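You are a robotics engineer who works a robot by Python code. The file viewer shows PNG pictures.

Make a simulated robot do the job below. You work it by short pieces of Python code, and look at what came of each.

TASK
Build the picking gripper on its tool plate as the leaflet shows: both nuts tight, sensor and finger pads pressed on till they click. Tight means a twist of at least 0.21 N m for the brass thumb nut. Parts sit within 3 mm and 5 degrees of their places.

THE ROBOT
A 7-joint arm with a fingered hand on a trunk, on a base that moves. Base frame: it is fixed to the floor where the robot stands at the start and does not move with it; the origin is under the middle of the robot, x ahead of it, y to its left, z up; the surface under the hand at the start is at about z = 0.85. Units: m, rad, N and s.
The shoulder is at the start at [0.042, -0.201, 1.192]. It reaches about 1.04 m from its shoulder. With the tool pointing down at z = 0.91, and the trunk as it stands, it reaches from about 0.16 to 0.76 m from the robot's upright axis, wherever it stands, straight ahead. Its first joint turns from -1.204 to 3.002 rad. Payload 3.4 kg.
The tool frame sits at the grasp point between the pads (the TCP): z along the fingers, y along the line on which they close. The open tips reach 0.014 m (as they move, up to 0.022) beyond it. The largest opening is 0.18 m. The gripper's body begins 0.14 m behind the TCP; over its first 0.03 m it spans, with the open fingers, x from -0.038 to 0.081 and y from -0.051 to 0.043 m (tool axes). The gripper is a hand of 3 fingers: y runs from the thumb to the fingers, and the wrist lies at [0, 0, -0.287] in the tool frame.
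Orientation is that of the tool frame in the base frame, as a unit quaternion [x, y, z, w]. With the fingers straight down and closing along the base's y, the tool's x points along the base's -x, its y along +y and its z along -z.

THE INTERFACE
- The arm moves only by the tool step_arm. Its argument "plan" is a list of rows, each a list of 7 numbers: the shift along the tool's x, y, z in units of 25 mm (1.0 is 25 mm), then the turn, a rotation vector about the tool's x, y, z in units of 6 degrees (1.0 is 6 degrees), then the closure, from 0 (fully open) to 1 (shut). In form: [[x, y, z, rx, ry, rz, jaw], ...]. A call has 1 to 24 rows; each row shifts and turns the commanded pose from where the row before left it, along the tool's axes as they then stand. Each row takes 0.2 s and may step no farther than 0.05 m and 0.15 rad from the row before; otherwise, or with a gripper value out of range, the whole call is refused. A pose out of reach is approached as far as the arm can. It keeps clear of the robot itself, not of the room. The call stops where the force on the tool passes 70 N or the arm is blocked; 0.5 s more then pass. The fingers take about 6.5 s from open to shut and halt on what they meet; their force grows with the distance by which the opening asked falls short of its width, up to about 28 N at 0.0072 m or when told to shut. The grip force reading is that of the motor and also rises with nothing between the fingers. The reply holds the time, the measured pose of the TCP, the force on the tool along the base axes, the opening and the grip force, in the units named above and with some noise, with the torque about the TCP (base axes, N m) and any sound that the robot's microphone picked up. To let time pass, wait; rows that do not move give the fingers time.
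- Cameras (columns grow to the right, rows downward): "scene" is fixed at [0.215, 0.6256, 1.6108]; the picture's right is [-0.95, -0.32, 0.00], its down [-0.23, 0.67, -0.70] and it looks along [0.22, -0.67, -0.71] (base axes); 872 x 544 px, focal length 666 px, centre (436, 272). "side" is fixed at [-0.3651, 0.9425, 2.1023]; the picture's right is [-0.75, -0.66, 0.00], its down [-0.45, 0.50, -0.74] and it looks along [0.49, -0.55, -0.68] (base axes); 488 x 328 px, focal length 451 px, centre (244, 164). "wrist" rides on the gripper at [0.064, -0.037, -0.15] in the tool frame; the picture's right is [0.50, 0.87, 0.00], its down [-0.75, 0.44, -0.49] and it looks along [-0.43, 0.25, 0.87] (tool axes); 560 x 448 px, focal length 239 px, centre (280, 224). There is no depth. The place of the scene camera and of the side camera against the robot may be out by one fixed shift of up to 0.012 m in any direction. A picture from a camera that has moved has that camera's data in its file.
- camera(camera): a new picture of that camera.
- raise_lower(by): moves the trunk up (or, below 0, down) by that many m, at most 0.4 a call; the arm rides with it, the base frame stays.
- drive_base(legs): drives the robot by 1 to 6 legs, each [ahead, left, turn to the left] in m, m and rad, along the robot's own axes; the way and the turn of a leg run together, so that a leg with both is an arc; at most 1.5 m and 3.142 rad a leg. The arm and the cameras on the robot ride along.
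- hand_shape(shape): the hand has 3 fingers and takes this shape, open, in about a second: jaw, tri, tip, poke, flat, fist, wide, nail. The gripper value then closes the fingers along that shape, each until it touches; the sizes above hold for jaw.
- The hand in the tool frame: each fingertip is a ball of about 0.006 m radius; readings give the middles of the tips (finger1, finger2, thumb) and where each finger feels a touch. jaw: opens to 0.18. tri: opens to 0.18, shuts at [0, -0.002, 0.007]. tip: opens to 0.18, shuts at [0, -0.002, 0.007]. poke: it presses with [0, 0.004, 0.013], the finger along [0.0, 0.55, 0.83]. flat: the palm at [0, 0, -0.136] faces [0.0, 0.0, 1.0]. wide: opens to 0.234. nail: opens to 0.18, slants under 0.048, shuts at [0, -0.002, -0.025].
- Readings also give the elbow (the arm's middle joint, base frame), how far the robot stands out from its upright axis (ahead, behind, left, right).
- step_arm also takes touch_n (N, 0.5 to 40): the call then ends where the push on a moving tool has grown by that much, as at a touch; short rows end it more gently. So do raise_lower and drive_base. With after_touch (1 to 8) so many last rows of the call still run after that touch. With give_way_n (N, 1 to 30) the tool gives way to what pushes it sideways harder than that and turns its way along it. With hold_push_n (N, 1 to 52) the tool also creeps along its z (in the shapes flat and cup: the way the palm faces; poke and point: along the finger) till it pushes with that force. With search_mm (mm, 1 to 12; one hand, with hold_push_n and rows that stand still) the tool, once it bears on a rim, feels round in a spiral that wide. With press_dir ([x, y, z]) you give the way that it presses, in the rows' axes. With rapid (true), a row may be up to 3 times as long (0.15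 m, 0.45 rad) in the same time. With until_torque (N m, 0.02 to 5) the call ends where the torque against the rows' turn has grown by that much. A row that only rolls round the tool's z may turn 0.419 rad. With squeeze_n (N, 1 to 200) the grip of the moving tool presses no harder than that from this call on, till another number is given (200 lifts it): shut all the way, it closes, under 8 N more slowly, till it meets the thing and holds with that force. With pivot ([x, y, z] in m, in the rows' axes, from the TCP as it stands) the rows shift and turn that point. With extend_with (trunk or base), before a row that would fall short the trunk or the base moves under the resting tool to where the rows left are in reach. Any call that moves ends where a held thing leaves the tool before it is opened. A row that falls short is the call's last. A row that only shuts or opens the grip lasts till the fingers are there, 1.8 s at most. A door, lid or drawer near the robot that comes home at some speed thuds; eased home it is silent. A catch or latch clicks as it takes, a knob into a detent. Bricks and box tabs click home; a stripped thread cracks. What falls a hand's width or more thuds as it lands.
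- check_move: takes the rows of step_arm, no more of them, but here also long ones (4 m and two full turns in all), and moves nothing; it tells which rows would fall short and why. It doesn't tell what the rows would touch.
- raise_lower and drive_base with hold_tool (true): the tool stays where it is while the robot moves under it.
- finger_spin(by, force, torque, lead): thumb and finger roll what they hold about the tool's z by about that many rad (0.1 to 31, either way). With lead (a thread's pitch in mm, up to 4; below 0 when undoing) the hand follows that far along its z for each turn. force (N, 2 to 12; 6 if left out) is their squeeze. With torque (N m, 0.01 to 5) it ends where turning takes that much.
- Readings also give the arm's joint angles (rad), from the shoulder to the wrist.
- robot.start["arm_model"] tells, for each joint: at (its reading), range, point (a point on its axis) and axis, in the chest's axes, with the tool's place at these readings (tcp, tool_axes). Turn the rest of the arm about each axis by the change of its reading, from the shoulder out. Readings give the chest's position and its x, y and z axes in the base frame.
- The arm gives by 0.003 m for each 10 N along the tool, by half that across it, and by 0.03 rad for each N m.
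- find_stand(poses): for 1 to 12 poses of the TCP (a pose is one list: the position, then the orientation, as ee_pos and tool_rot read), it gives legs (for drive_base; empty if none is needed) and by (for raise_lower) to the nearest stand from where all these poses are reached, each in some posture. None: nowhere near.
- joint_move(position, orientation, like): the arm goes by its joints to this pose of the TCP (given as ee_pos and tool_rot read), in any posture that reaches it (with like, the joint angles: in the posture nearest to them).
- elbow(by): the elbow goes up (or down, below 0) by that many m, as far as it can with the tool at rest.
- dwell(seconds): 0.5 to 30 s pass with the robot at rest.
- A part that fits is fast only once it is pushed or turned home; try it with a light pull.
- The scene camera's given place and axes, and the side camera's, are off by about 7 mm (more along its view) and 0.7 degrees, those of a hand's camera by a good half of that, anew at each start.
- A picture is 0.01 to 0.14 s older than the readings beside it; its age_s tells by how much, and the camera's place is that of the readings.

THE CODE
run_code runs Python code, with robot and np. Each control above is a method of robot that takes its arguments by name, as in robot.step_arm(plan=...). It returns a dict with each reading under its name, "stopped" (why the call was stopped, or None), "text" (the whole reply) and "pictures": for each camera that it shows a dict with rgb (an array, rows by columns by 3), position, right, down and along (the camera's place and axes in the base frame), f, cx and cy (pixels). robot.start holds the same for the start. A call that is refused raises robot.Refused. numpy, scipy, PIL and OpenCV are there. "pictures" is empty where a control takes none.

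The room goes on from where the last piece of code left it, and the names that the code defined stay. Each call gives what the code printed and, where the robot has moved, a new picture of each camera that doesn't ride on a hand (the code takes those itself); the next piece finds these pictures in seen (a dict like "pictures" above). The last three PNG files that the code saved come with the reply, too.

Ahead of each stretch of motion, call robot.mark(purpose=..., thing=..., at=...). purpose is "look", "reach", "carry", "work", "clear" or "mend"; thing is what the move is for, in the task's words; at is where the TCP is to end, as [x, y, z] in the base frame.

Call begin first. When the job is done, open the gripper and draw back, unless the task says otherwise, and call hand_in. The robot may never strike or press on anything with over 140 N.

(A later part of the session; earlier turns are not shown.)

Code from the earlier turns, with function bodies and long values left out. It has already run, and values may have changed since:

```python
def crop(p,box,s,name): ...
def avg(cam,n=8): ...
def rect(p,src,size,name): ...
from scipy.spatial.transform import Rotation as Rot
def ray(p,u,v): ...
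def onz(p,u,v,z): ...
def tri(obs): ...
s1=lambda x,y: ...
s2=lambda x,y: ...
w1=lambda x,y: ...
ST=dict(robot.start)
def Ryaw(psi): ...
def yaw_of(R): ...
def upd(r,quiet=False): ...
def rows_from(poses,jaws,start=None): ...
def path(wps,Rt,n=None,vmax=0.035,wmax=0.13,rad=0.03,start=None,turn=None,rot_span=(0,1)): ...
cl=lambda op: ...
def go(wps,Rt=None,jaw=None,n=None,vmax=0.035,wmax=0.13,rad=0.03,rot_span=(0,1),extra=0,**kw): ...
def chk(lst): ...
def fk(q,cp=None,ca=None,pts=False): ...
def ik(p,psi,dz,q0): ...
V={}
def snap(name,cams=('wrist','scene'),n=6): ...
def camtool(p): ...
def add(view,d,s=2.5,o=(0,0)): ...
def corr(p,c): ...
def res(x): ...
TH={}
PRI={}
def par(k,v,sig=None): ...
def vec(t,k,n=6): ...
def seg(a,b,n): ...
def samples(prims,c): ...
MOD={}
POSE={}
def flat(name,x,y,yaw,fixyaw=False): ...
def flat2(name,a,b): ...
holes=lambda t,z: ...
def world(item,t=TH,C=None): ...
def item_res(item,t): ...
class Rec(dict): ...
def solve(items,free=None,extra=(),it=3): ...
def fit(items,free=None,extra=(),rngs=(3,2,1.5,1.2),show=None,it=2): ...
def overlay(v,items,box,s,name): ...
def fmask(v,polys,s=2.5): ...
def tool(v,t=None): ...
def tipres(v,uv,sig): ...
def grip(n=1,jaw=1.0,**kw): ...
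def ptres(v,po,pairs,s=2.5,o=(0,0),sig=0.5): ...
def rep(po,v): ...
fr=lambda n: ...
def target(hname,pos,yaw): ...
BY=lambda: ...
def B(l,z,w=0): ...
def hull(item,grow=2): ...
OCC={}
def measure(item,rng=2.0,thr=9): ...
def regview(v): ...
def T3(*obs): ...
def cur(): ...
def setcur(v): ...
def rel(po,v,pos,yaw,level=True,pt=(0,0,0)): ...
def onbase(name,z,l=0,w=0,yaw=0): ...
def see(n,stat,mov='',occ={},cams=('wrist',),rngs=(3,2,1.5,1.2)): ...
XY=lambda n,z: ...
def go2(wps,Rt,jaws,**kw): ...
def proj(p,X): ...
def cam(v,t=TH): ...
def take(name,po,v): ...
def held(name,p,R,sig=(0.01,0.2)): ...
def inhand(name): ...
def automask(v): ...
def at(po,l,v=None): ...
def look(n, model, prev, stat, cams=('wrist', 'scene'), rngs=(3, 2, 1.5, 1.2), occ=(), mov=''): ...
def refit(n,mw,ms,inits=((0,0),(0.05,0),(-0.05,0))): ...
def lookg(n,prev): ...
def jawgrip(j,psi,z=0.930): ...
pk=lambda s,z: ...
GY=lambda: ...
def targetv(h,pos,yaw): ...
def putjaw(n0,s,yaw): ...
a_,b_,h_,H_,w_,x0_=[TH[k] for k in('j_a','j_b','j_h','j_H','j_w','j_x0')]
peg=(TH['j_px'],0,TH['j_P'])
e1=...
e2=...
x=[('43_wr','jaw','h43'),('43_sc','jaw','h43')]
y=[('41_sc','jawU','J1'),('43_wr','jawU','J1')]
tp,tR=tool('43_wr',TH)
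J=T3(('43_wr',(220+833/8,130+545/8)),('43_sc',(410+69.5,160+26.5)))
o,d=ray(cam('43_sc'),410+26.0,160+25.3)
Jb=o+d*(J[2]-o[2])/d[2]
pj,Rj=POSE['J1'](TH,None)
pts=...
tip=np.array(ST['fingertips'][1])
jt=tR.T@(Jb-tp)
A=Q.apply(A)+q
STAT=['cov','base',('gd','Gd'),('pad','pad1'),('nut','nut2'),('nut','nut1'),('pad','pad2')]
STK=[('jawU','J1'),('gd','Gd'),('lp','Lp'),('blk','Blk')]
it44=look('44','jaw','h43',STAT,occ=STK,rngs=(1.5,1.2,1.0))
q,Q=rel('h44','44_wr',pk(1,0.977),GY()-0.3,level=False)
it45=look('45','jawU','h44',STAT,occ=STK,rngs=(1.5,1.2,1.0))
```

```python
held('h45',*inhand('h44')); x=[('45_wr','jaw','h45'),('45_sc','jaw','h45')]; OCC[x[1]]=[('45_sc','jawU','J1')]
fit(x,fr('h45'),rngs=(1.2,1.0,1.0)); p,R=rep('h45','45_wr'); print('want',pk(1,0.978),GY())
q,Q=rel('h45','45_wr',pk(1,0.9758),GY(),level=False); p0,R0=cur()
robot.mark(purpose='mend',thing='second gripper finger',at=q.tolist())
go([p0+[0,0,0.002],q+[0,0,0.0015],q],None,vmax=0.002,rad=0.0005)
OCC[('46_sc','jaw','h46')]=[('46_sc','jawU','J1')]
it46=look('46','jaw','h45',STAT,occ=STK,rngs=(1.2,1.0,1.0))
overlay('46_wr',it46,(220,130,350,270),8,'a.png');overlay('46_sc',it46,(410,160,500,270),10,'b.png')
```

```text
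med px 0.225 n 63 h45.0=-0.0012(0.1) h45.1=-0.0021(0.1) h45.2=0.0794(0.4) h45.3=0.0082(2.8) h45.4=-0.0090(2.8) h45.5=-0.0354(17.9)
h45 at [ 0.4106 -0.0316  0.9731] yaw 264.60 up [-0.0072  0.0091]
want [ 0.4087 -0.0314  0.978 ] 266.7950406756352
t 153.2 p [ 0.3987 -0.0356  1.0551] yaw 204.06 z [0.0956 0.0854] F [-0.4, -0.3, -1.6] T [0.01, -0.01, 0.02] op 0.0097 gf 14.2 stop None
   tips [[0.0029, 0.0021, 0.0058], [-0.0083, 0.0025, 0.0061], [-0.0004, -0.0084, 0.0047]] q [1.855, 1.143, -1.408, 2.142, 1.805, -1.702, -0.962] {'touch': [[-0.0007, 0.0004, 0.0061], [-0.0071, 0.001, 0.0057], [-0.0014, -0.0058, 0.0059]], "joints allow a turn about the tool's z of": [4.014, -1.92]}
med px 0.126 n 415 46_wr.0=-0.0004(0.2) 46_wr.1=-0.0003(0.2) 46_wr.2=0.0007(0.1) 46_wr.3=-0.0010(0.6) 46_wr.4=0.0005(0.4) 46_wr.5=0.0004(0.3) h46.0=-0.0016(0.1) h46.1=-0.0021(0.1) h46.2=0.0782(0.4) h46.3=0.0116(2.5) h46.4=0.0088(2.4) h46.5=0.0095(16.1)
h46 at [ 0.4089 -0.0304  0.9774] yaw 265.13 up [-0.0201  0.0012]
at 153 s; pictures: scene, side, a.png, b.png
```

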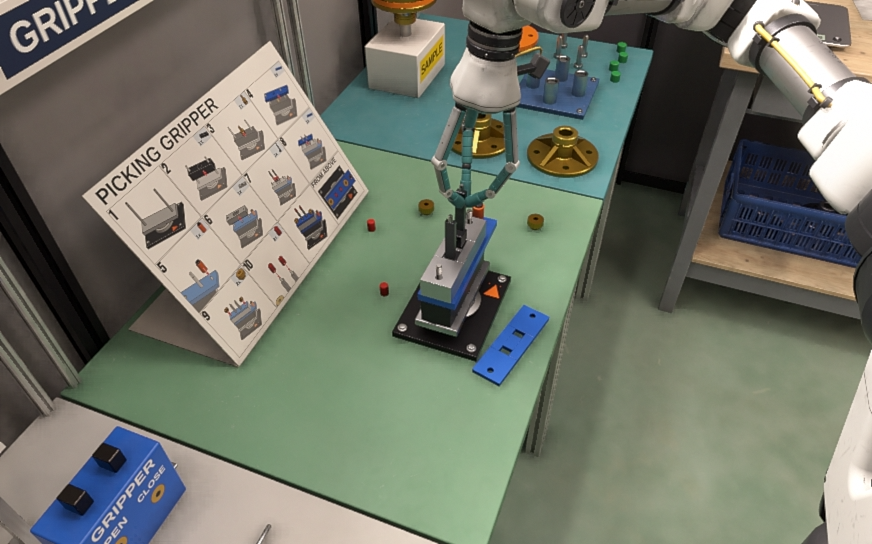

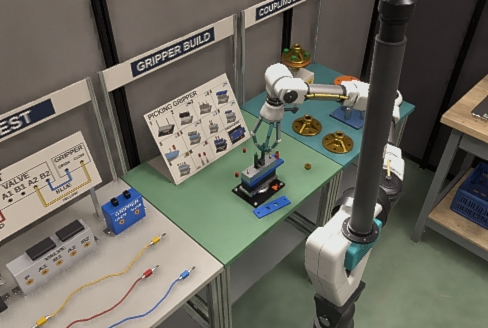

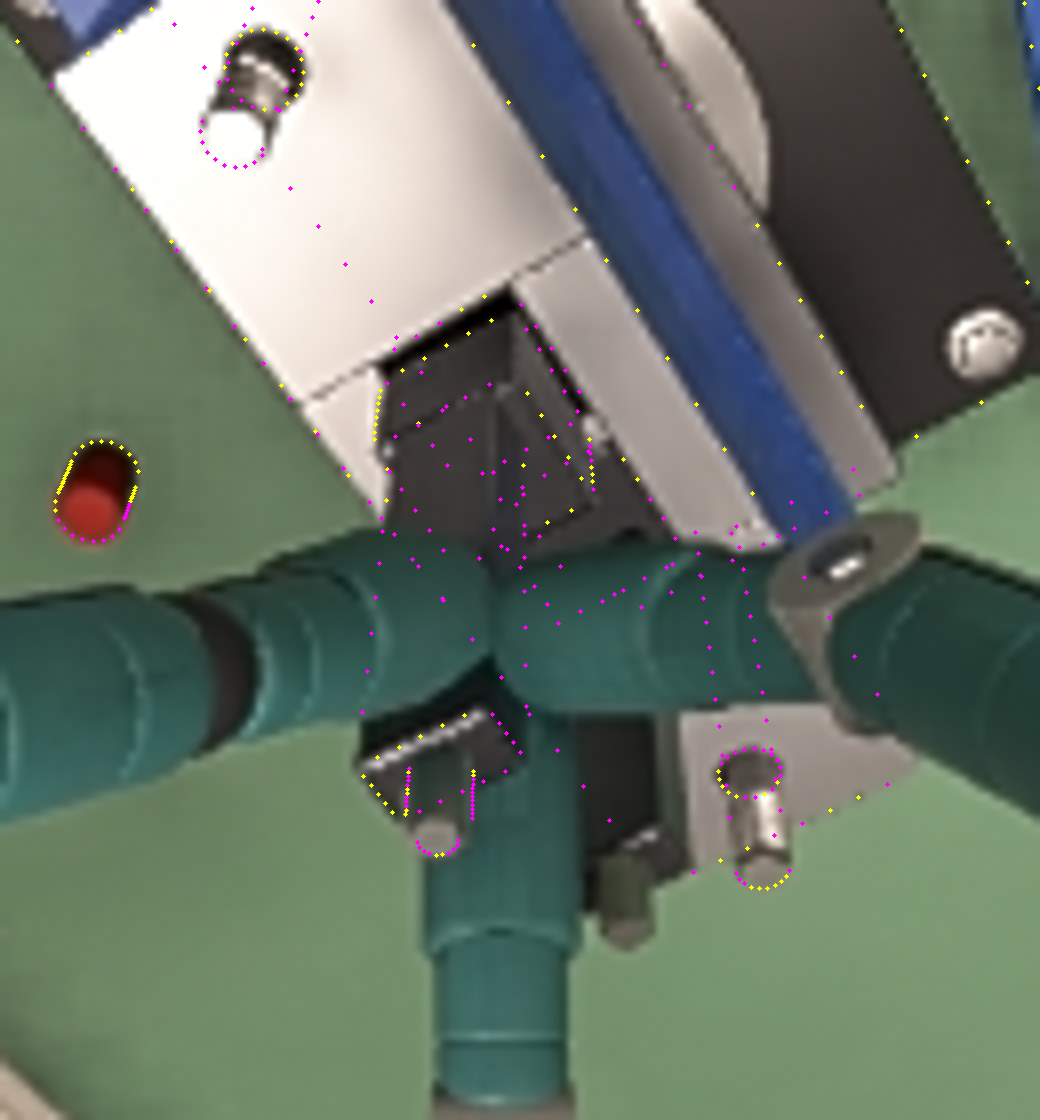

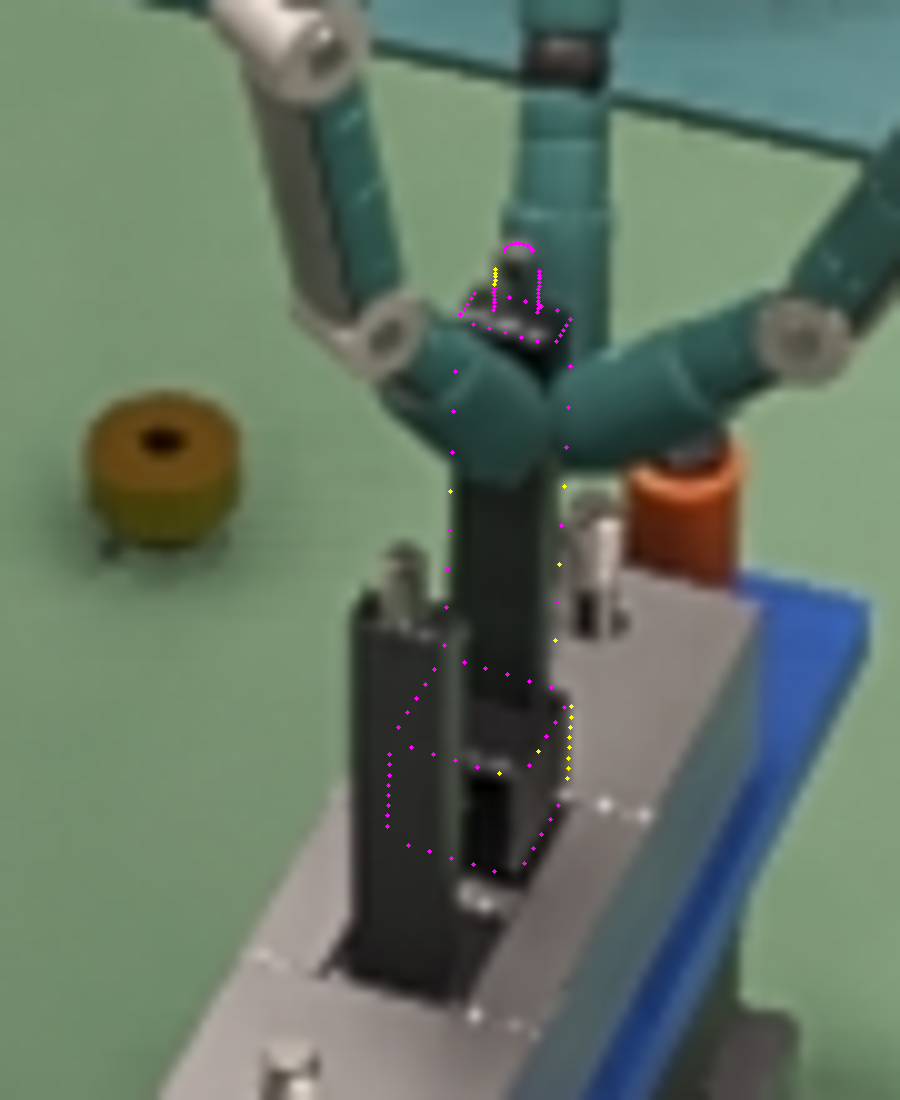

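```python
setcur('46_wr'); p0,R0=cur()
robot.mark(purpose='carry',thing='second gripper finger',at=(p0-[0,0,0.023]).tolist())
go([p0+[-0.0003,-0.0008,-0.0018]],Rot.from_rotvec([0,0,np.radians(1.3)])*R0,n=2)
OCC[('47_sc','jaw','h47')]=[('47_sc','jawU','J1')]
it=look('47','jaw','h46',STAT,occ=STK,rngs=(1.2,1.0,1.0)); n='47'
p,R=POSE['h47'](TH,'47_wr'); d=(pk(1,0)-p)[:2]; print(d)
if np.abs(d).max()<0.0007:
    setcur('47_wr'); p0,R0=cur(); c=np.r_[d*0.5,0]; t=np.r_[-R[:2,2]*0.07,0]
    go([p0+c-[0,0,0.0007],p0+c-[0,0,0.005],p0+c+t-[0,0,0.012],p0+c+t-[0,0,0.0245]],None,vmax=0.003,rad=0.0005,touch_n=2.5)
    OCC[('48_sc','jawU','h48')]=[('48_sc','jawU','J1')]
    it=look('48','jawU','h47',STAT,occ=STK,rngs=(1.5,1.2,1.0)); n='48'
overlay(n+'_wr',it,(220,130,350,270),8,'a.png');overlay(n+'_sc',it,(410,160,500,270),10,'b.png')
```

```text
t 154.3 p [ 0.3986 -0.0369  1.0521] yaw 205.09 z [0.0919 0.0882] F [-0.6, -0.6, -1.4] T [0.0, -0.01, 0.0] op 0.0098 gf 14.1 stop None
   tips [[0.0029, 0.0021, 0.0058], [-0.0094, 0.0031, 0.0059], [-0.0004, -0.0084, 0.0047]] q [1.85, 1.148, -1.407, 2.143, 1.805, -1.698, -0.984] {'touch': [[-0.0005, 0.0001, 0.006], [-0.007, 0.0018, 0.0062], [-0.0012, -0.0058, 0.0053]], "joints allow a turn about the tool's z of": [4.014, -1.92]}
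med px 0.143 n 427 47_wr.0=0.0014(0.2) 47_wr.1=-0.0008(0.2) 47_wr.2=-0.0004(0.1) 47_wr.3=0.0008(0.6) 47_wr.4=0.0011(0.4) 47_wr.5=0.0005(0.3) h47.0=-0.0016(0.2) h47.1=-0.0019(0.2) h47.2=0.0786(0.3) h47.3=-0.0087(2.1) h47.4=0.0017(3.3) h47.5=-0.0138(17.4)
h47 at [ 0.4075 -0.0313  0.9747] yaw 265.38 up [-0.0095 -0.0024]
[ 0.0012 -0.0001]
at 154 s; pictures: scene, side, a.png, b.png
```

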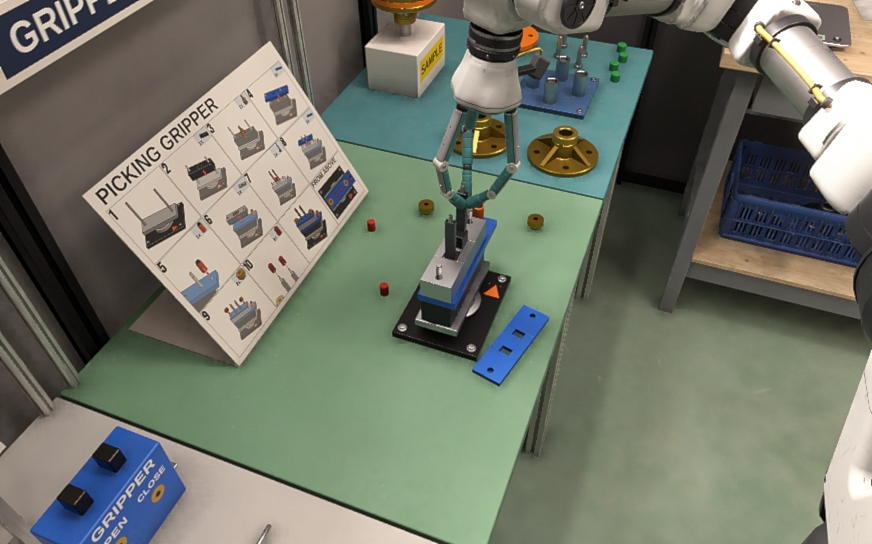

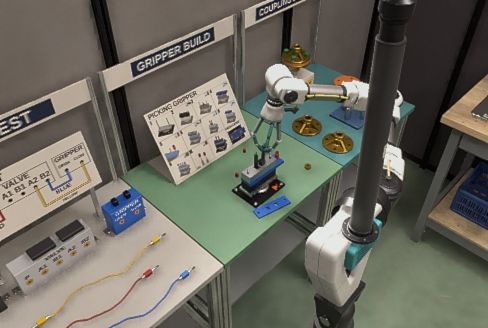

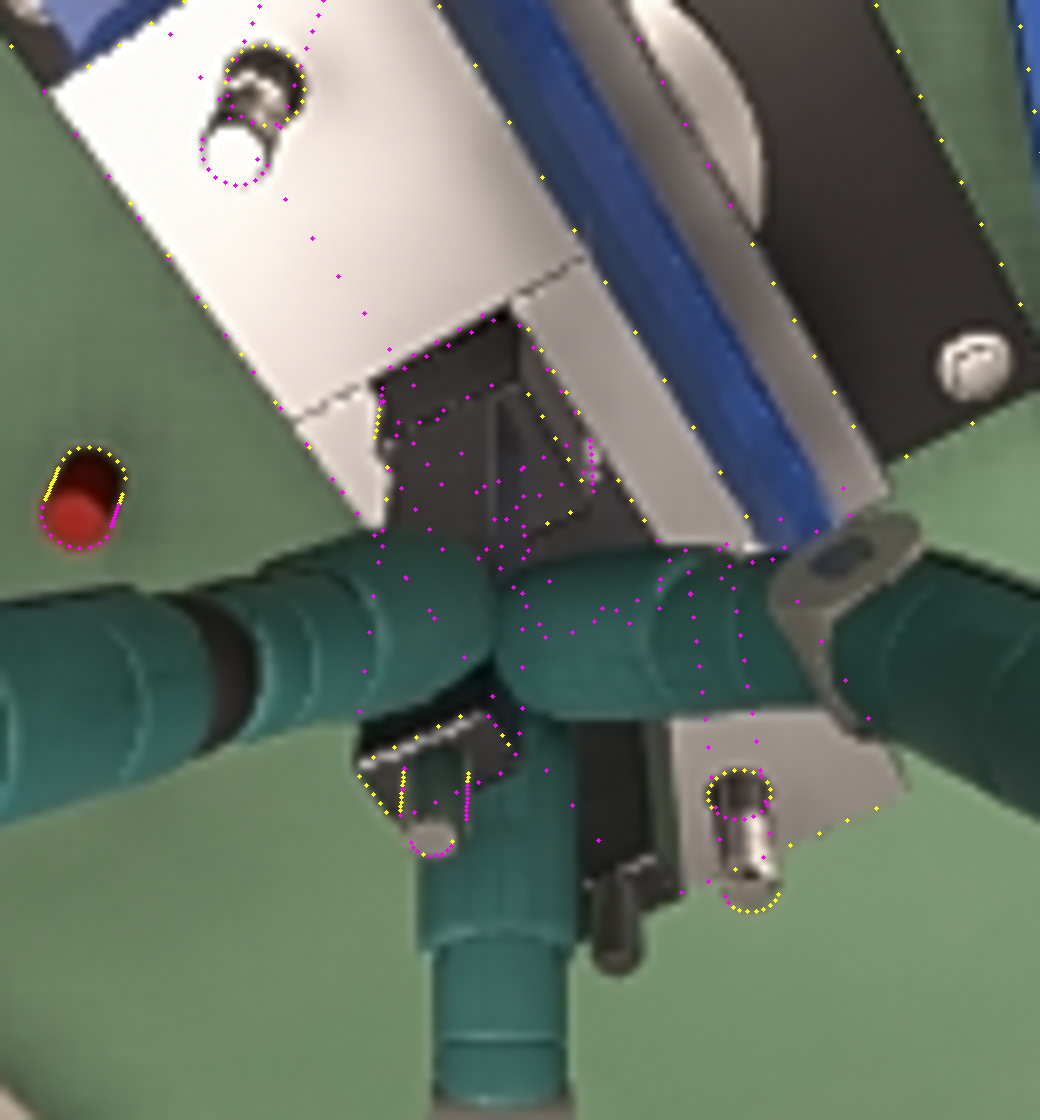

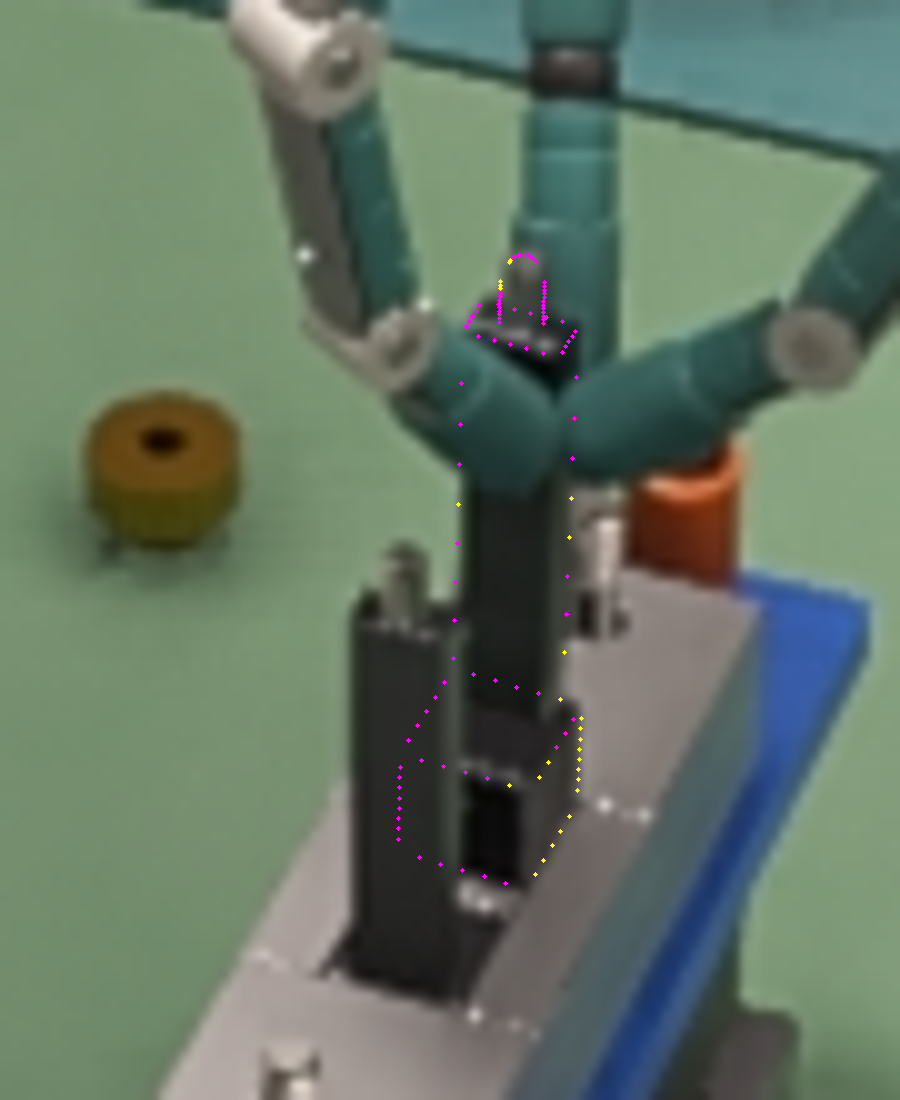

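```python
setcur('47_wr'); p0,R0=cur(); c=np.array([0.0008,-0.0001,0]); t=np.array([0.0006,0.0001,0])
go([p0+c-[0,0,0.0001],p0+c-[0,0,0.005],p0+c+t-[0,0,0.012],p0+c+t-[0,0,0.0235]],None,vmax=0.002,rad=0.0003,touch_n=2.5)
OCC[('48_sc','jawU','h48')]=[('48_sc','jawU','J1')]
it=look('48','jawU','h47',STAT,occ=STK,rngs=(1.5,1.2,1.0)); n='48'
overlay(n+'_wr',it,(220,130,350,270),8,'a.png');overlay(n+'_sc',it,(410,160,500,270),10,'b.png')
```

```text
t 155.9 p [ 0.3991 -0.0374  1.0502] yaw 205.08 z [0.0915 0.0884] F [0.4, 0.3, -1.0] T [0.0, -0.01, 0.02] op 0.0087 gf 13.8 stop stopped in row 6: the force on the tool changed by as much as was asked; the commanded pose now lies on the row's line, as far along as the tool got
   tips [[0.0029, 0.0021, 0.0058], [-0.0078, 0.0036, 0.0064], [-0.0002, -0.0089, 0.0061]] q [1.843, 1.147, -1.407, 2.142, 1.798, -1.696, -0.984] {'touch': [[-0.0003, 0.0003, 0.0061], [-0.0072, 0.0009, 0.0061], [-0.0015, -0.0056, 0.0055]], "joints allow a turn about the tool's z of": [4.014, -1.92], 'stopped in row 6': "the force on the tool changed by as much as was asked; the commanded pose now lies on the row's line, as far along as the tool got"}
med px 0.130 n 399 48_wr.0=0.0009(0.2) 48_wr.1=0.0007(0.2) 48_wr.2=-0.0001(0.1) 48_wr.3=0.0014(0.6) 48_wr.4=0.0004(0.4) 48_wr.5=-0.0002(0.3) h48.0=-0.0013(0.6) h48.1=-0.0024(0.7) h48.2=0.0793(0.4) h48.3=-0.0023(5.3) h48.4=-0.0118(9.5) h48.5=-0.0043(39.6)
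h48 at [ 0.4086 -0.0318  0.9713] yaw 265.11 up [-0.0057  0.0098]
at 156 s; pictures: scene, side, a.png, b.png
```

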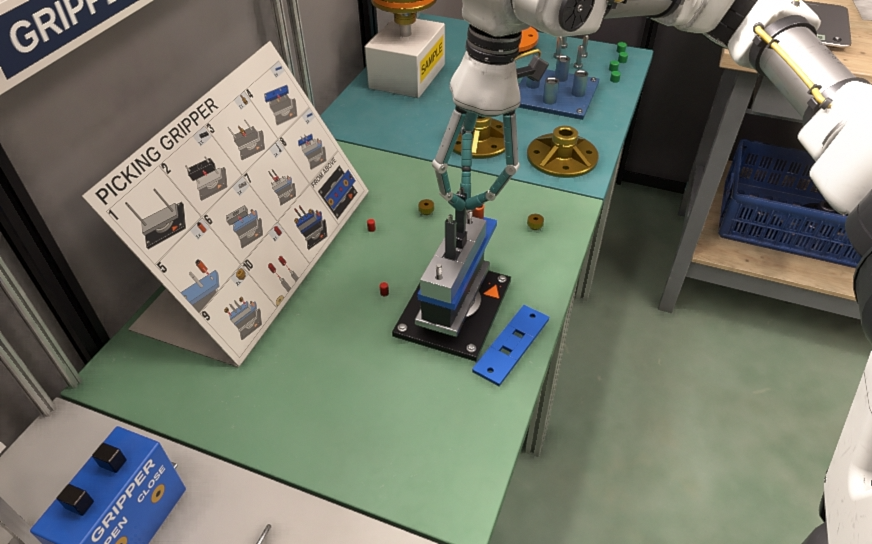

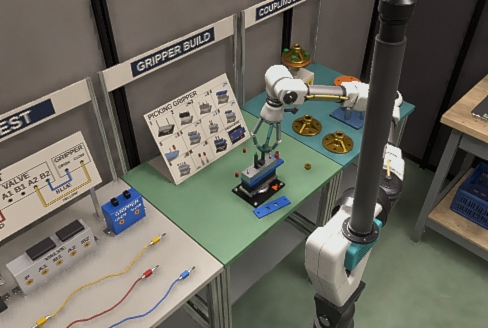

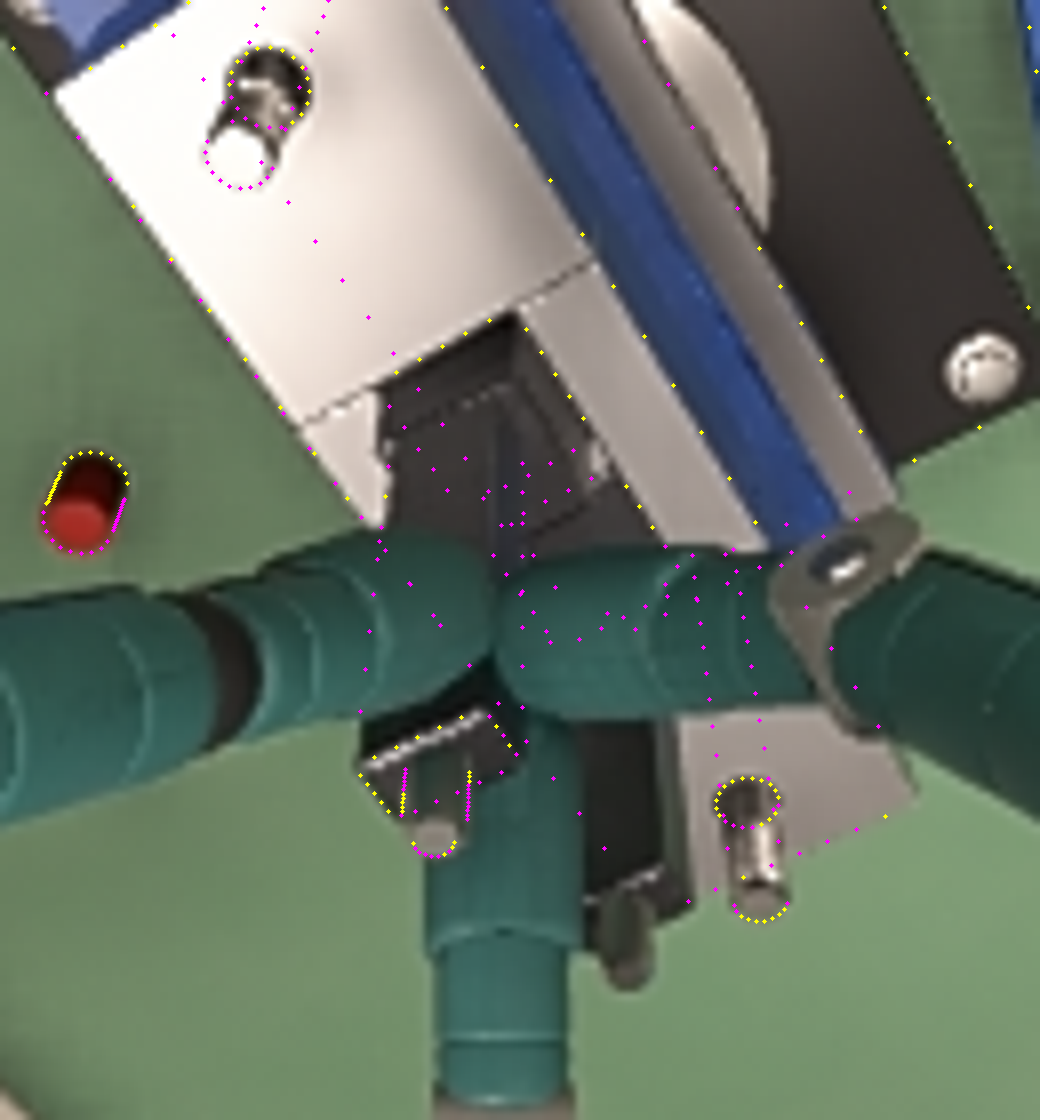

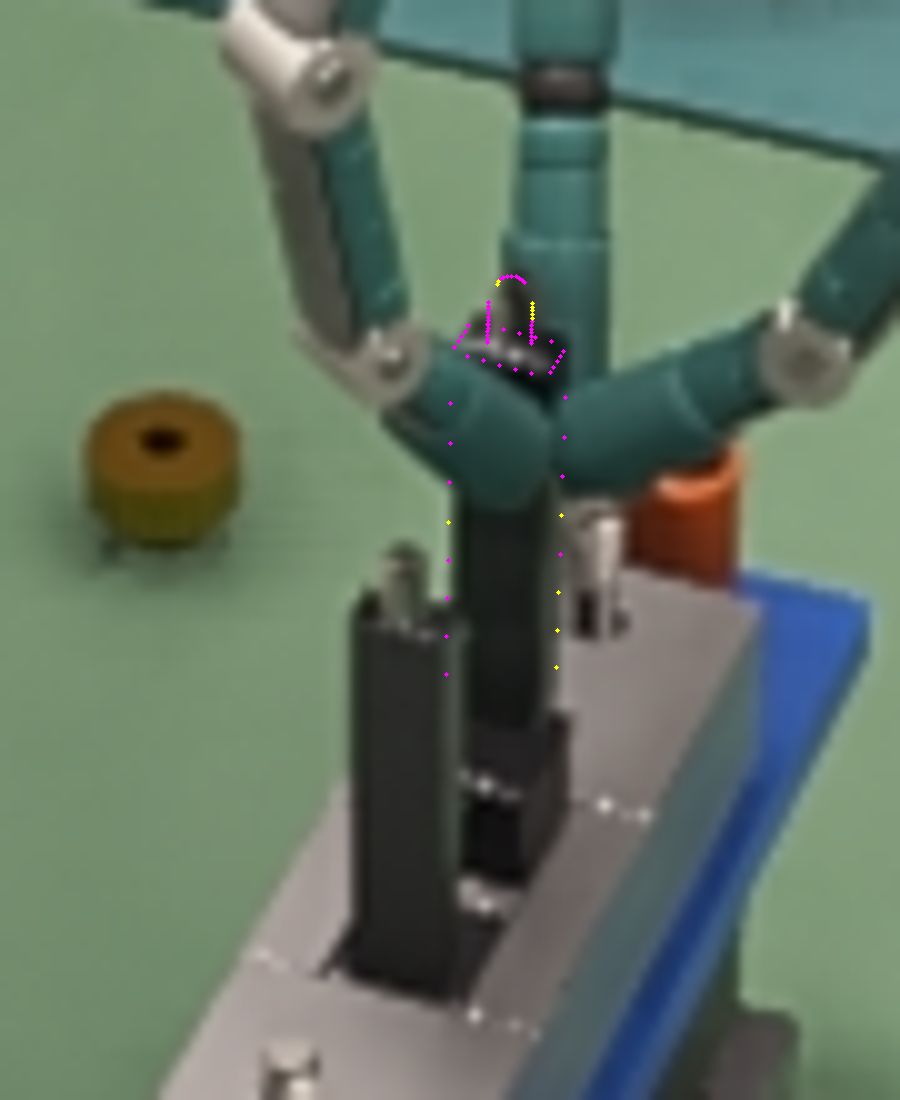

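```python
held('h48',*inhand('h47')); x=[('48_wr','jaw','h48'),('48_sc','jaw','h48')]; OCC[x[1]]=[('48_sc','jawU','J1')]
MOD['jawT']=lambda t:[('box',-t['j_a'],t['j_a'],-t['j_b'],t['j_b'],0.004,t['j_h'],'tvs')]+MOD['jaw'](t)[1:]
for n in('45','46','47','48'):
    x=[(n+'_wr','jawT','h'+n),(n+'_sc','jawT','h'+n)]; OCC[x[1]]=[(n+'_sc','jawU','J1')]
    for g_ in(1.0,0.8,0.8):
        for i in x: measure(i,g_,4)
        solve(x,fr('h'+n))
    rep('h'+n,n+'_wr'); print(tool(n+'_wr',TH)[0])
def bright(v,box,s,name,g=2.2):
    crop(np.uint8(255*(V[v]['rgb']/255.)**(1/g)),box,s,name)
bright('48_wr',(258,158,308,208),20,'a.png');bright('48_sc',(445,222,480,257),25,'b.png')
```

```text
h45 at [ 0.4108 -0.031   0.972 ] yaw 261.85 up [-0.001   0.0094]
[ 0.4012 -0.037   1.0518]
h46 at [ 0.4089 -0.0306  0.978 ] yaw 267.68 up [-0.0265  0.0009]
[ 0.3991 -0.0359  1.0549]
h47 at [ 0.4075 -0.0313  0.9748] yaw 266.01 up [-0.0092 -0.0039]
[ 0.3981 -0.0371  1.0525]
h48 at [ 0.4088 -0.0313  0.9714] yaw 266.07 up [-0.0096  0.003 ]
[ 0.3992 -0.0371  1.0499]
at 156 s; pictures: a.png, b.png
```

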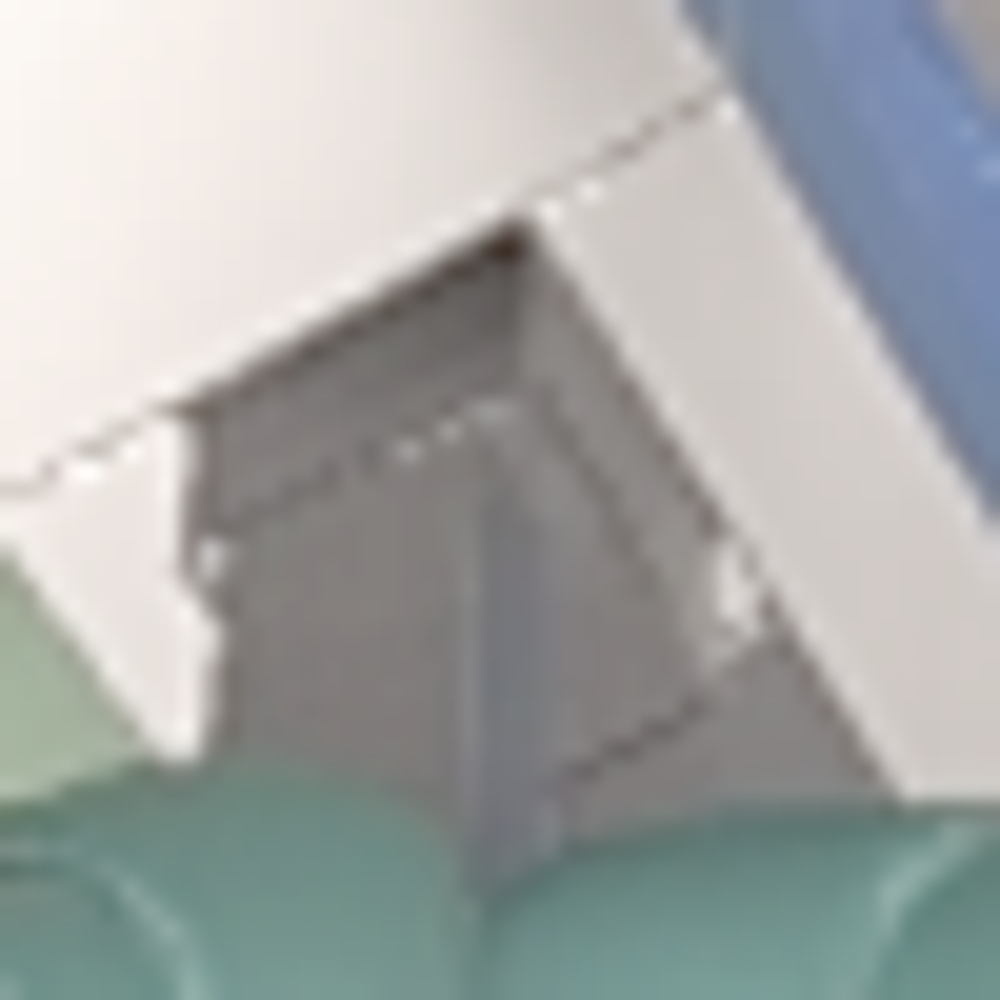

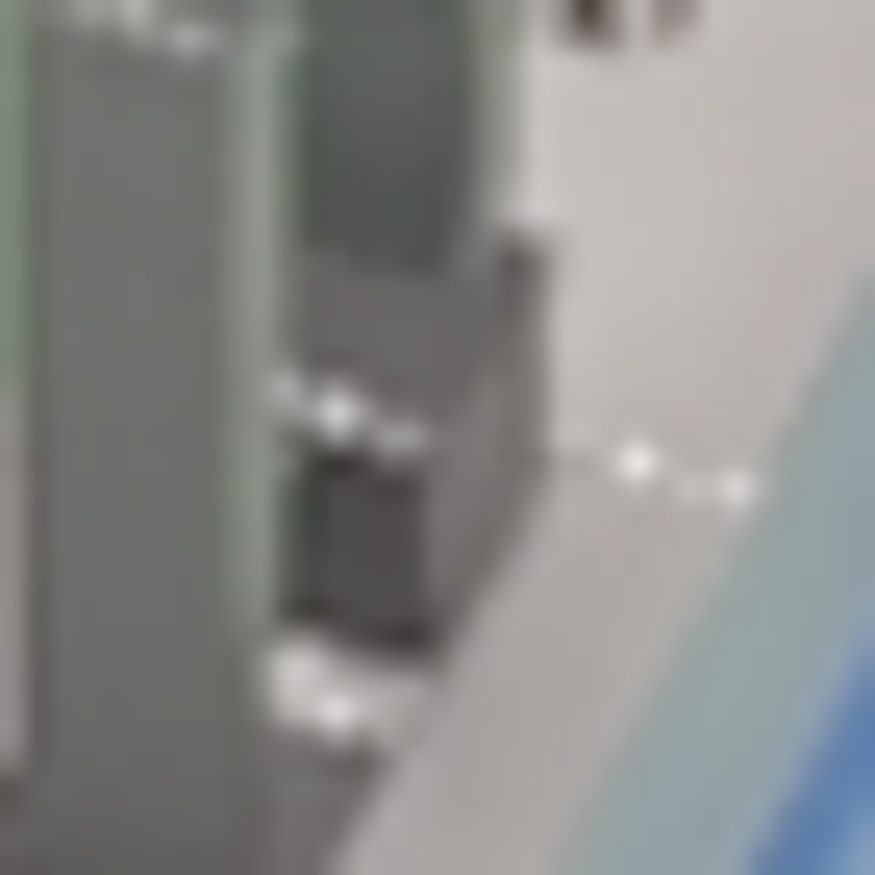

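```python
setcur('48_wr'); p0,R0=cur()
go([p0+[0.0004,0,-0.0195]],None,vmax=0.003,touch_n=4)
OCC[('49_sc','jawU','h49')]=[('49_sc','jawU','J1')]
it=look('49','jawU','h48',STAT,occ=STK,rngs=(1.5,1.2,1.0)); n='49'
overlay(n+'_wr',it,(220,130,350,270),8,'a.png');overlay(n+'_sc',it,(410,180,500,290),10,'b.png')
```

```text
t 158.6 p [ 0.3999 -0.0371  1.0316] yaw 205.07 z [0.0913 0.0886] F [0.3, 0.0, 1.3] T [0.0, 0.05, -0.01] op 0.0089 gf 13.7 stop None
   tips [[0.0029, 0.0021, 0.0058], [-0.0078, 0.0036, 0.0064], [-0.0002, -0.0089, 0.0061]] q [1.81, 1.159, -1.419, 2.159, 1.765, -1.665, -0.988] {'touch': [[-0.0004, 0.0001, 0.0065], [-0.007, 0.0012, 0.0063], [-0.002, -0.0062, 0.0056]], "joints allow a turn about the tool's z of": [4.014, -1.92]}
med px 0.128 n 364 49_wr.0=0.0003(0.1) 49_wr.1=-0.0001(0.2) 49_wr.2=-0.0006(0.1) 49_wr.3=0.0006(0.6) 49_wr.4=-0.0001(0.4) 49_wr.5=-0.0010(0.3) h49.0=-0.0006(0.7) h49.1=-0.0017(0.7) h49.2=0.0803(0.3) h49.3=-0.0173(5.8) h49.4=-0.0114(9.6) h49.5=-0.0184(40.6)
h49 at [ 0.4085 -0.0319  0.9524] yaw 265.03 up [0.0078 0.0124]
at 159 s; pictures: scene, side, a.png, b.png
```

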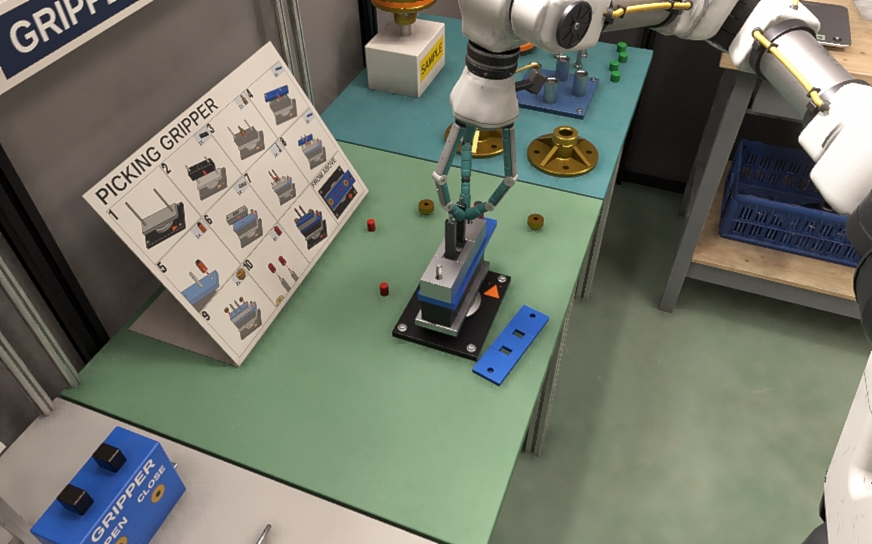

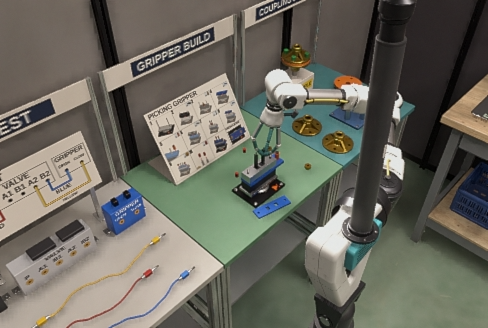

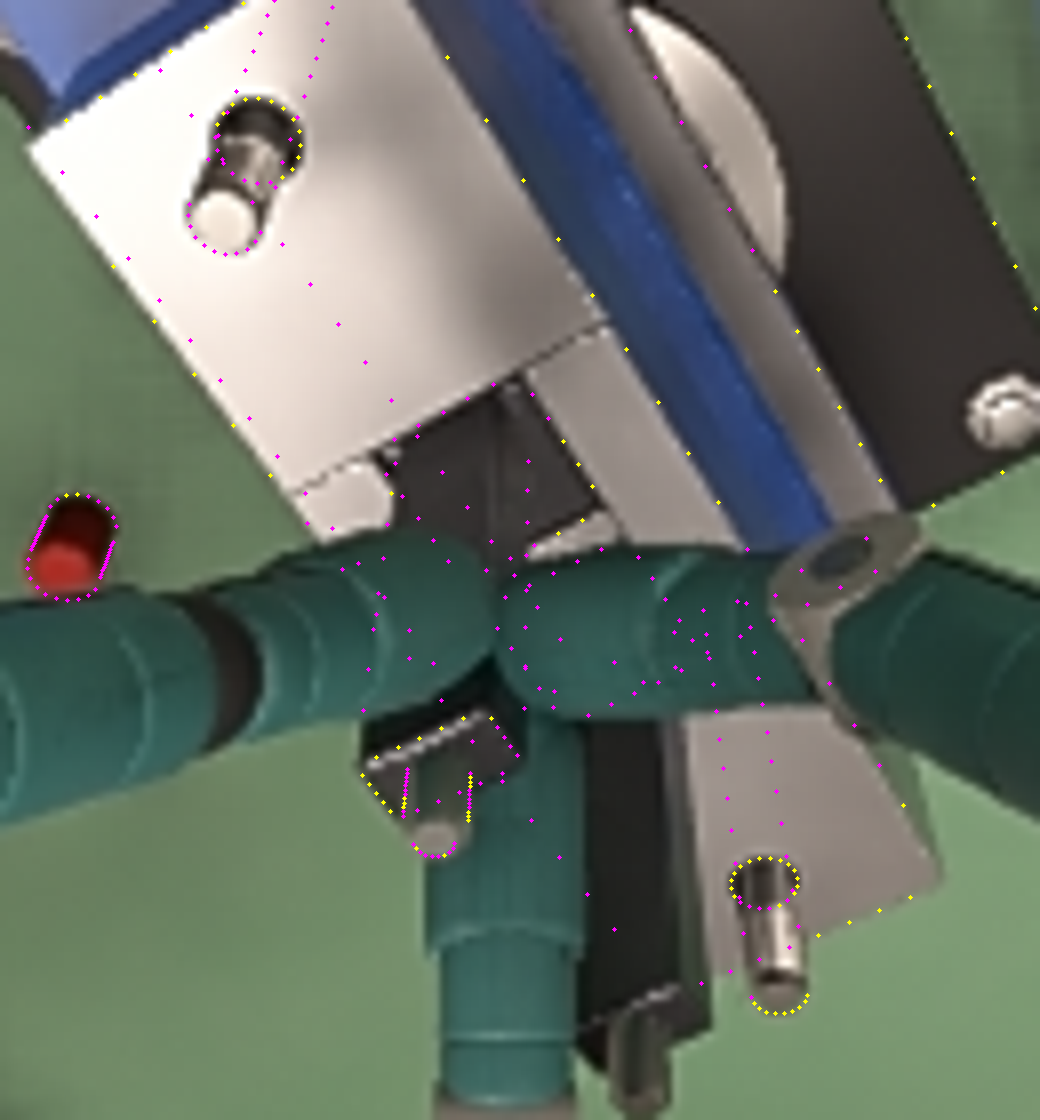

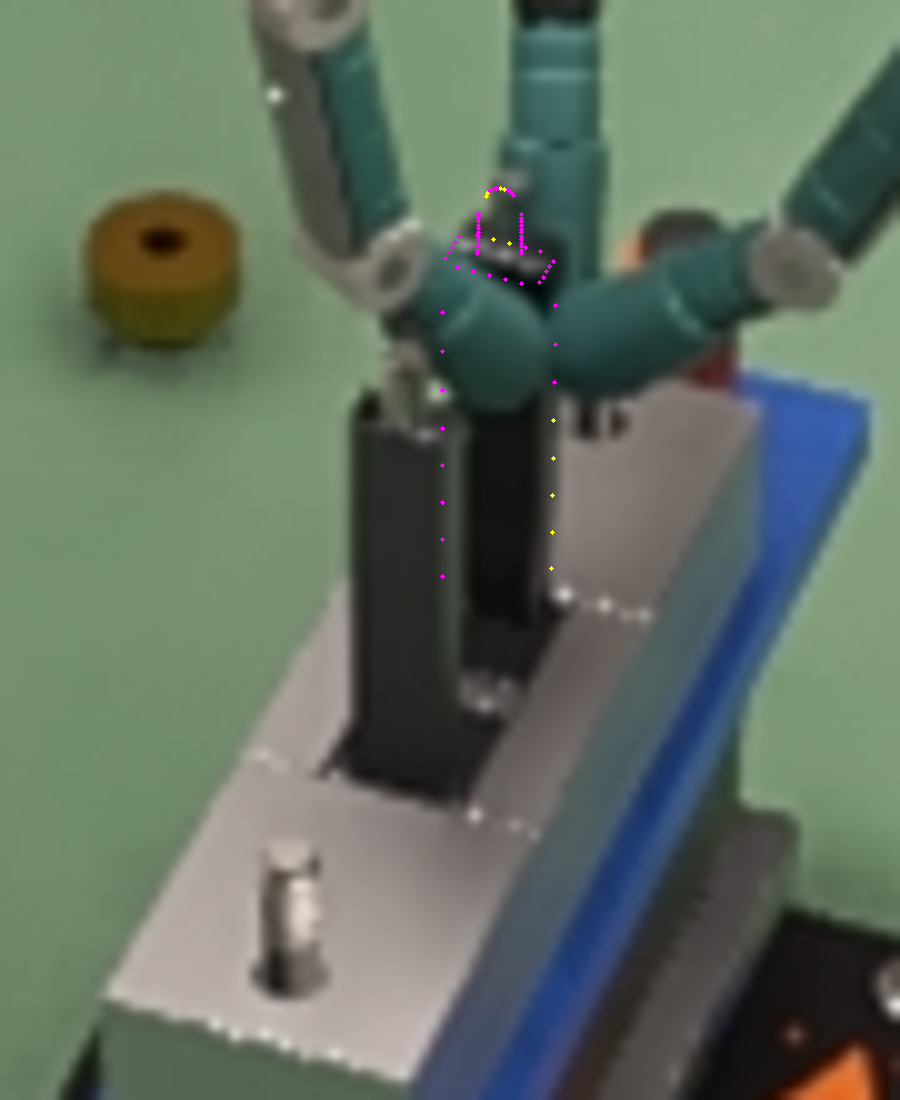

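```python
for v,a,b in[('16',(300,517),(390+811/7,150+212/7)),('27',(320,520),(390+780/7,150+215/7))]:
    X=T3((v+'_wr',np.array(a)/2.5),(v+'_sc',b)); tp,tR=tool(v+'_wr',TH); print(v,tR.T@(X-tp),V[v+'_wr']['st']['fingertips'][2])
def onplane(v,uv,x):
    tp,tR=tool(v,TH); o,d=ray(cam(v),*(np.array(uv)/2.5)); o=tR.T@(o-tp); d=tR.T@d; return o+d*(x-o[0])/d[0]
for v,a,e,j in[('1',(262,515),(190,525),(362,402)),('14',(276,515),(208,522),(480,470)),('2',(288,518),(222,525),(495,477)),('16',(300,517),(233,527),(512,483)),('27',(320,520),(260,530),(532,492)),('9',(382,532),(328,540),(578,512)),('21',(425,542),(370,550),(615,528))]:
    print(v,V[v+'_wr']['st']['opening'],V[v+'_wr']['st']['fingertips'][2],'knuckle',onplane(v+'_wr',a,0.008),'rim',onplane(v+'_wr',e,0.007),'joint',onplane(v+'_wr',j,0.003))
crop(V['41_sc'],(440,270,570,400),8,'a.png')
```

```text
[ 0.3476 -0.0269  1.1   ] [array([-1.5,  1. ]), array([-0.3,  0.4])]
16 [ 0.0084 -0.0734 -0.0791] [-0.0001, -0.044, 0.0069]
[ 0.3484 -0.0018  1.1165] [array([-4.2,  2.5]), array([-0.8,  1. ])]
27 [ 0.0108 -0.0704 -0.0823] [-0.0003, -0.0369, 0.007]
1 0.18 [0.0001, -0.0958, 0.0069] knuckle [ 0.008  -0.077  -0.0807] rim [ 0.007  -0.0817 -0.0868] joint [ 0.003  -0.0887 -0.027 ]
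14 0.0951 [-0.0005, -0.0533, 0.0084] knuckle [ 0.008  -0.0759 -0.0795] rim [ 0.007  -0.0808 -0.085 ] joint [ 0.003  -0.061  -0.0309]
2 0.0844 [0.0001, -0.0493, 0.0072] knuckle [ 0.008  -0.0745 -0.079 ] rim [ 0.007  -0.0794 -0.0845] joint [ 0.003  -0.0576 -0.0307]
16 0.0699 [-0.0001, -0.044, 0.0069] knuckle [ 0.008  -0.0736 -0.0777] rim [ 0.007  -0.0784 -0.0841] joint [ 0.003  -0.0539 -0.0296]
27 0.0526 [-0.0003, -0.0369, 0.007] knuckle [ 0.008  -0.0715 -0.0765] rim [ 0.007  -0.0759 -0.0825] joint [ 0.003  -0.0493 -0.0292]
9 0.0329 [-0.0003, -0.0224, 0.0076] knuckle [ 0.008  -0.0642 -0.073 ] rim [ 0.007  -0.069  -0.0787] joint [ 0.003  -0.0381 -0.0279]
21 0.0156 [-0.0002, -0.0101, 0.0063] knuckle [ 0.008  -0.0584 -0.0707] rim [ 0.007  -0.0638 -0.0769] joint [ 0.003  -0.0287 -0.0267]
at 159 s; pictures: a.png
```

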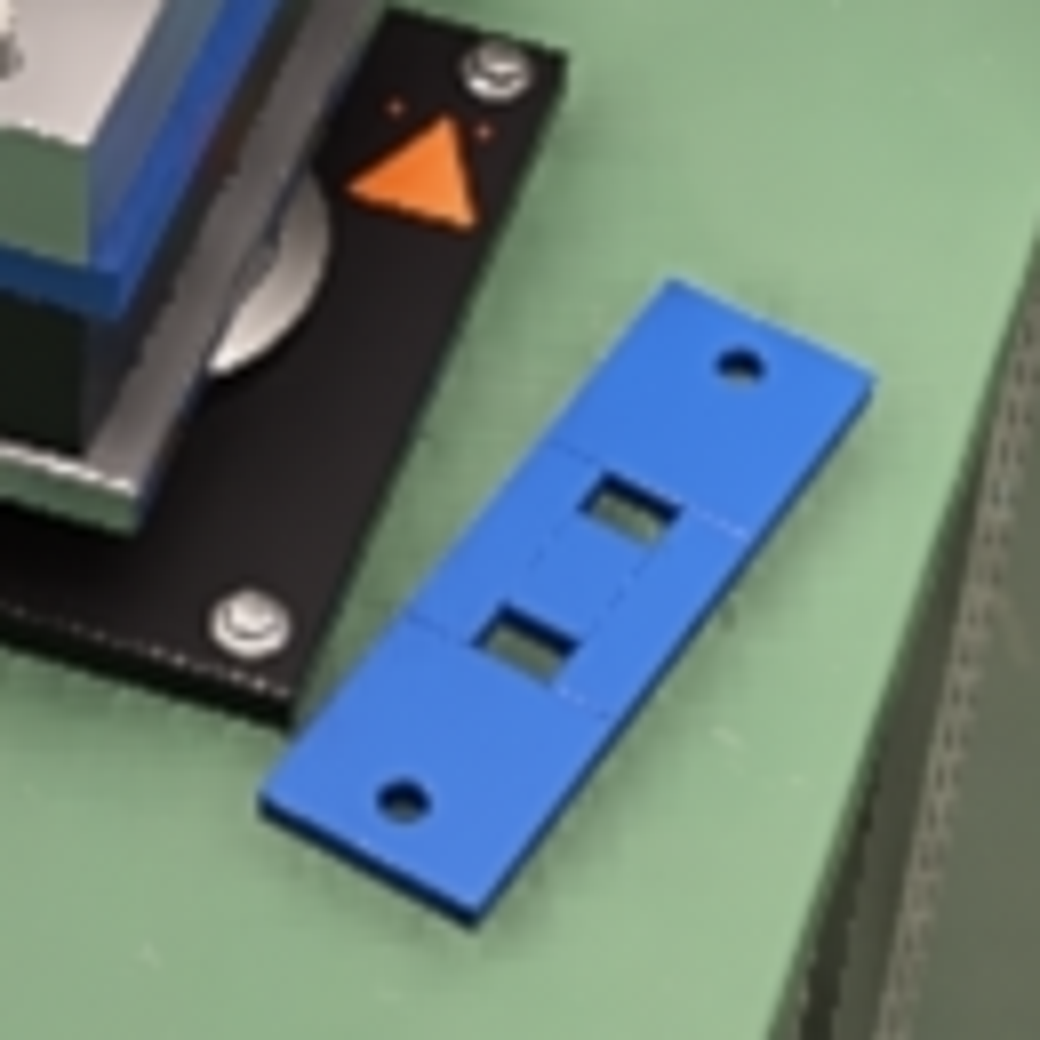

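```python
setcur('49_wr'); p0,R0=cur()
robot.mark(purpose='clear',thing='second gripper finger',at=[float(p0[0]),float(p0[1]),1.085])
grip(1,cl(0.021))
psi=np.degrees(TH['cov.a'])+180; g=XY('cov',0.8635)+Ryaw(psi).apply([0.009,0.013,0]); print(g,psi)
th=g+Ryaw(psi).apply([0,-0.044,0]); pb,Rb=POSE['base'](TH,None); print('thumb to base edge',abs((Rb.T@(th-pb))[1])-TH['bp_W'])
robot.mark(purpose='reach',thing='blue cover plate',at=g.tolist())
if ST['opening']>0.018:
    go2([(p0[0]+0.002,p0[1],1.10),(g[0]-0.012,g[1],1.09),(g[0]-0.008,g[1],0.96),(g[0]-0.001,g[1],0.888)],psi,lambda i,p:cl(0.021) if i<4 else cl(0.076),rad=0.04,rot_span=(0.14,0.7),vmax=0.028)
    STK=[('gd','Gd'),('lp','Lp'),('blk','Blk')]
    it50=see('50',['cov','base'],'',{'base':STK},cams=('wrist','scene'))
    overlay('50_wr',it50,(0,0,560,448),2.5,'a.png');crop(V['50_sc'],(380,170,580,390),5,'b.png')
```

```text
t 160.2 p [ 0.3993 -0.0385  1.0318] yaw 205.10 z [0.0918 0.0882] F [0.0, 0.1, -0.3] T [-0.02, -0.01, 0.02] op 0.0203 gf 0.0 stop None
   tips [[0.0136, 0.0081, 0.007], [-0.0151, 0.0082, 0.0068], [-0.0003, -0.0169, 0.0088]] q [1.808, 1.161, -1.419, 2.159, 1.765, -1.665, -0.99] {'mean force': [-0.07, -0.02, 0.2], "joints allow a turn about the tool's z of": [4.014, -1.92]}
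[0.2939 0.019  0.8635] 253.85163124372798
thumb to base edge 0.010011324346378775
t 164.0 p [0.2937 0.0203 0.8876] yaw 254.00 z [ 0.0012 -0.0052] F [-0.1, -0.7, -0.1] T [0.01, 0.05, -0.03] op 0.0746 gf 0.0 stop None
   tips [[0.0381, 0.022, 0.0073], [-0.0376, 0.0219, 0.0074], [-0.0004, -0.044, 0.0082]] q [1.536, 1.14, -1.545, 2.492, 1.485, -1.574, -1.511] {"joints allow a turn about the tool's z of": [4.538, -1.396]}
med px 0.162 n 151 50_wr.0=-0.0007(0.2) 50_wr.1=-0.0008(0.2) 50_wr.2=0.0001(0.1) 50_wr.3=0.0010(1.1) 50_wr.4=0.0000(1.1) 50_wr.5=-0.0006(0.8)
tool [0.2944 0.02   0.8873] 254.04022808121414
at 164 s; pictures: scene, side, a.png, b.png
```

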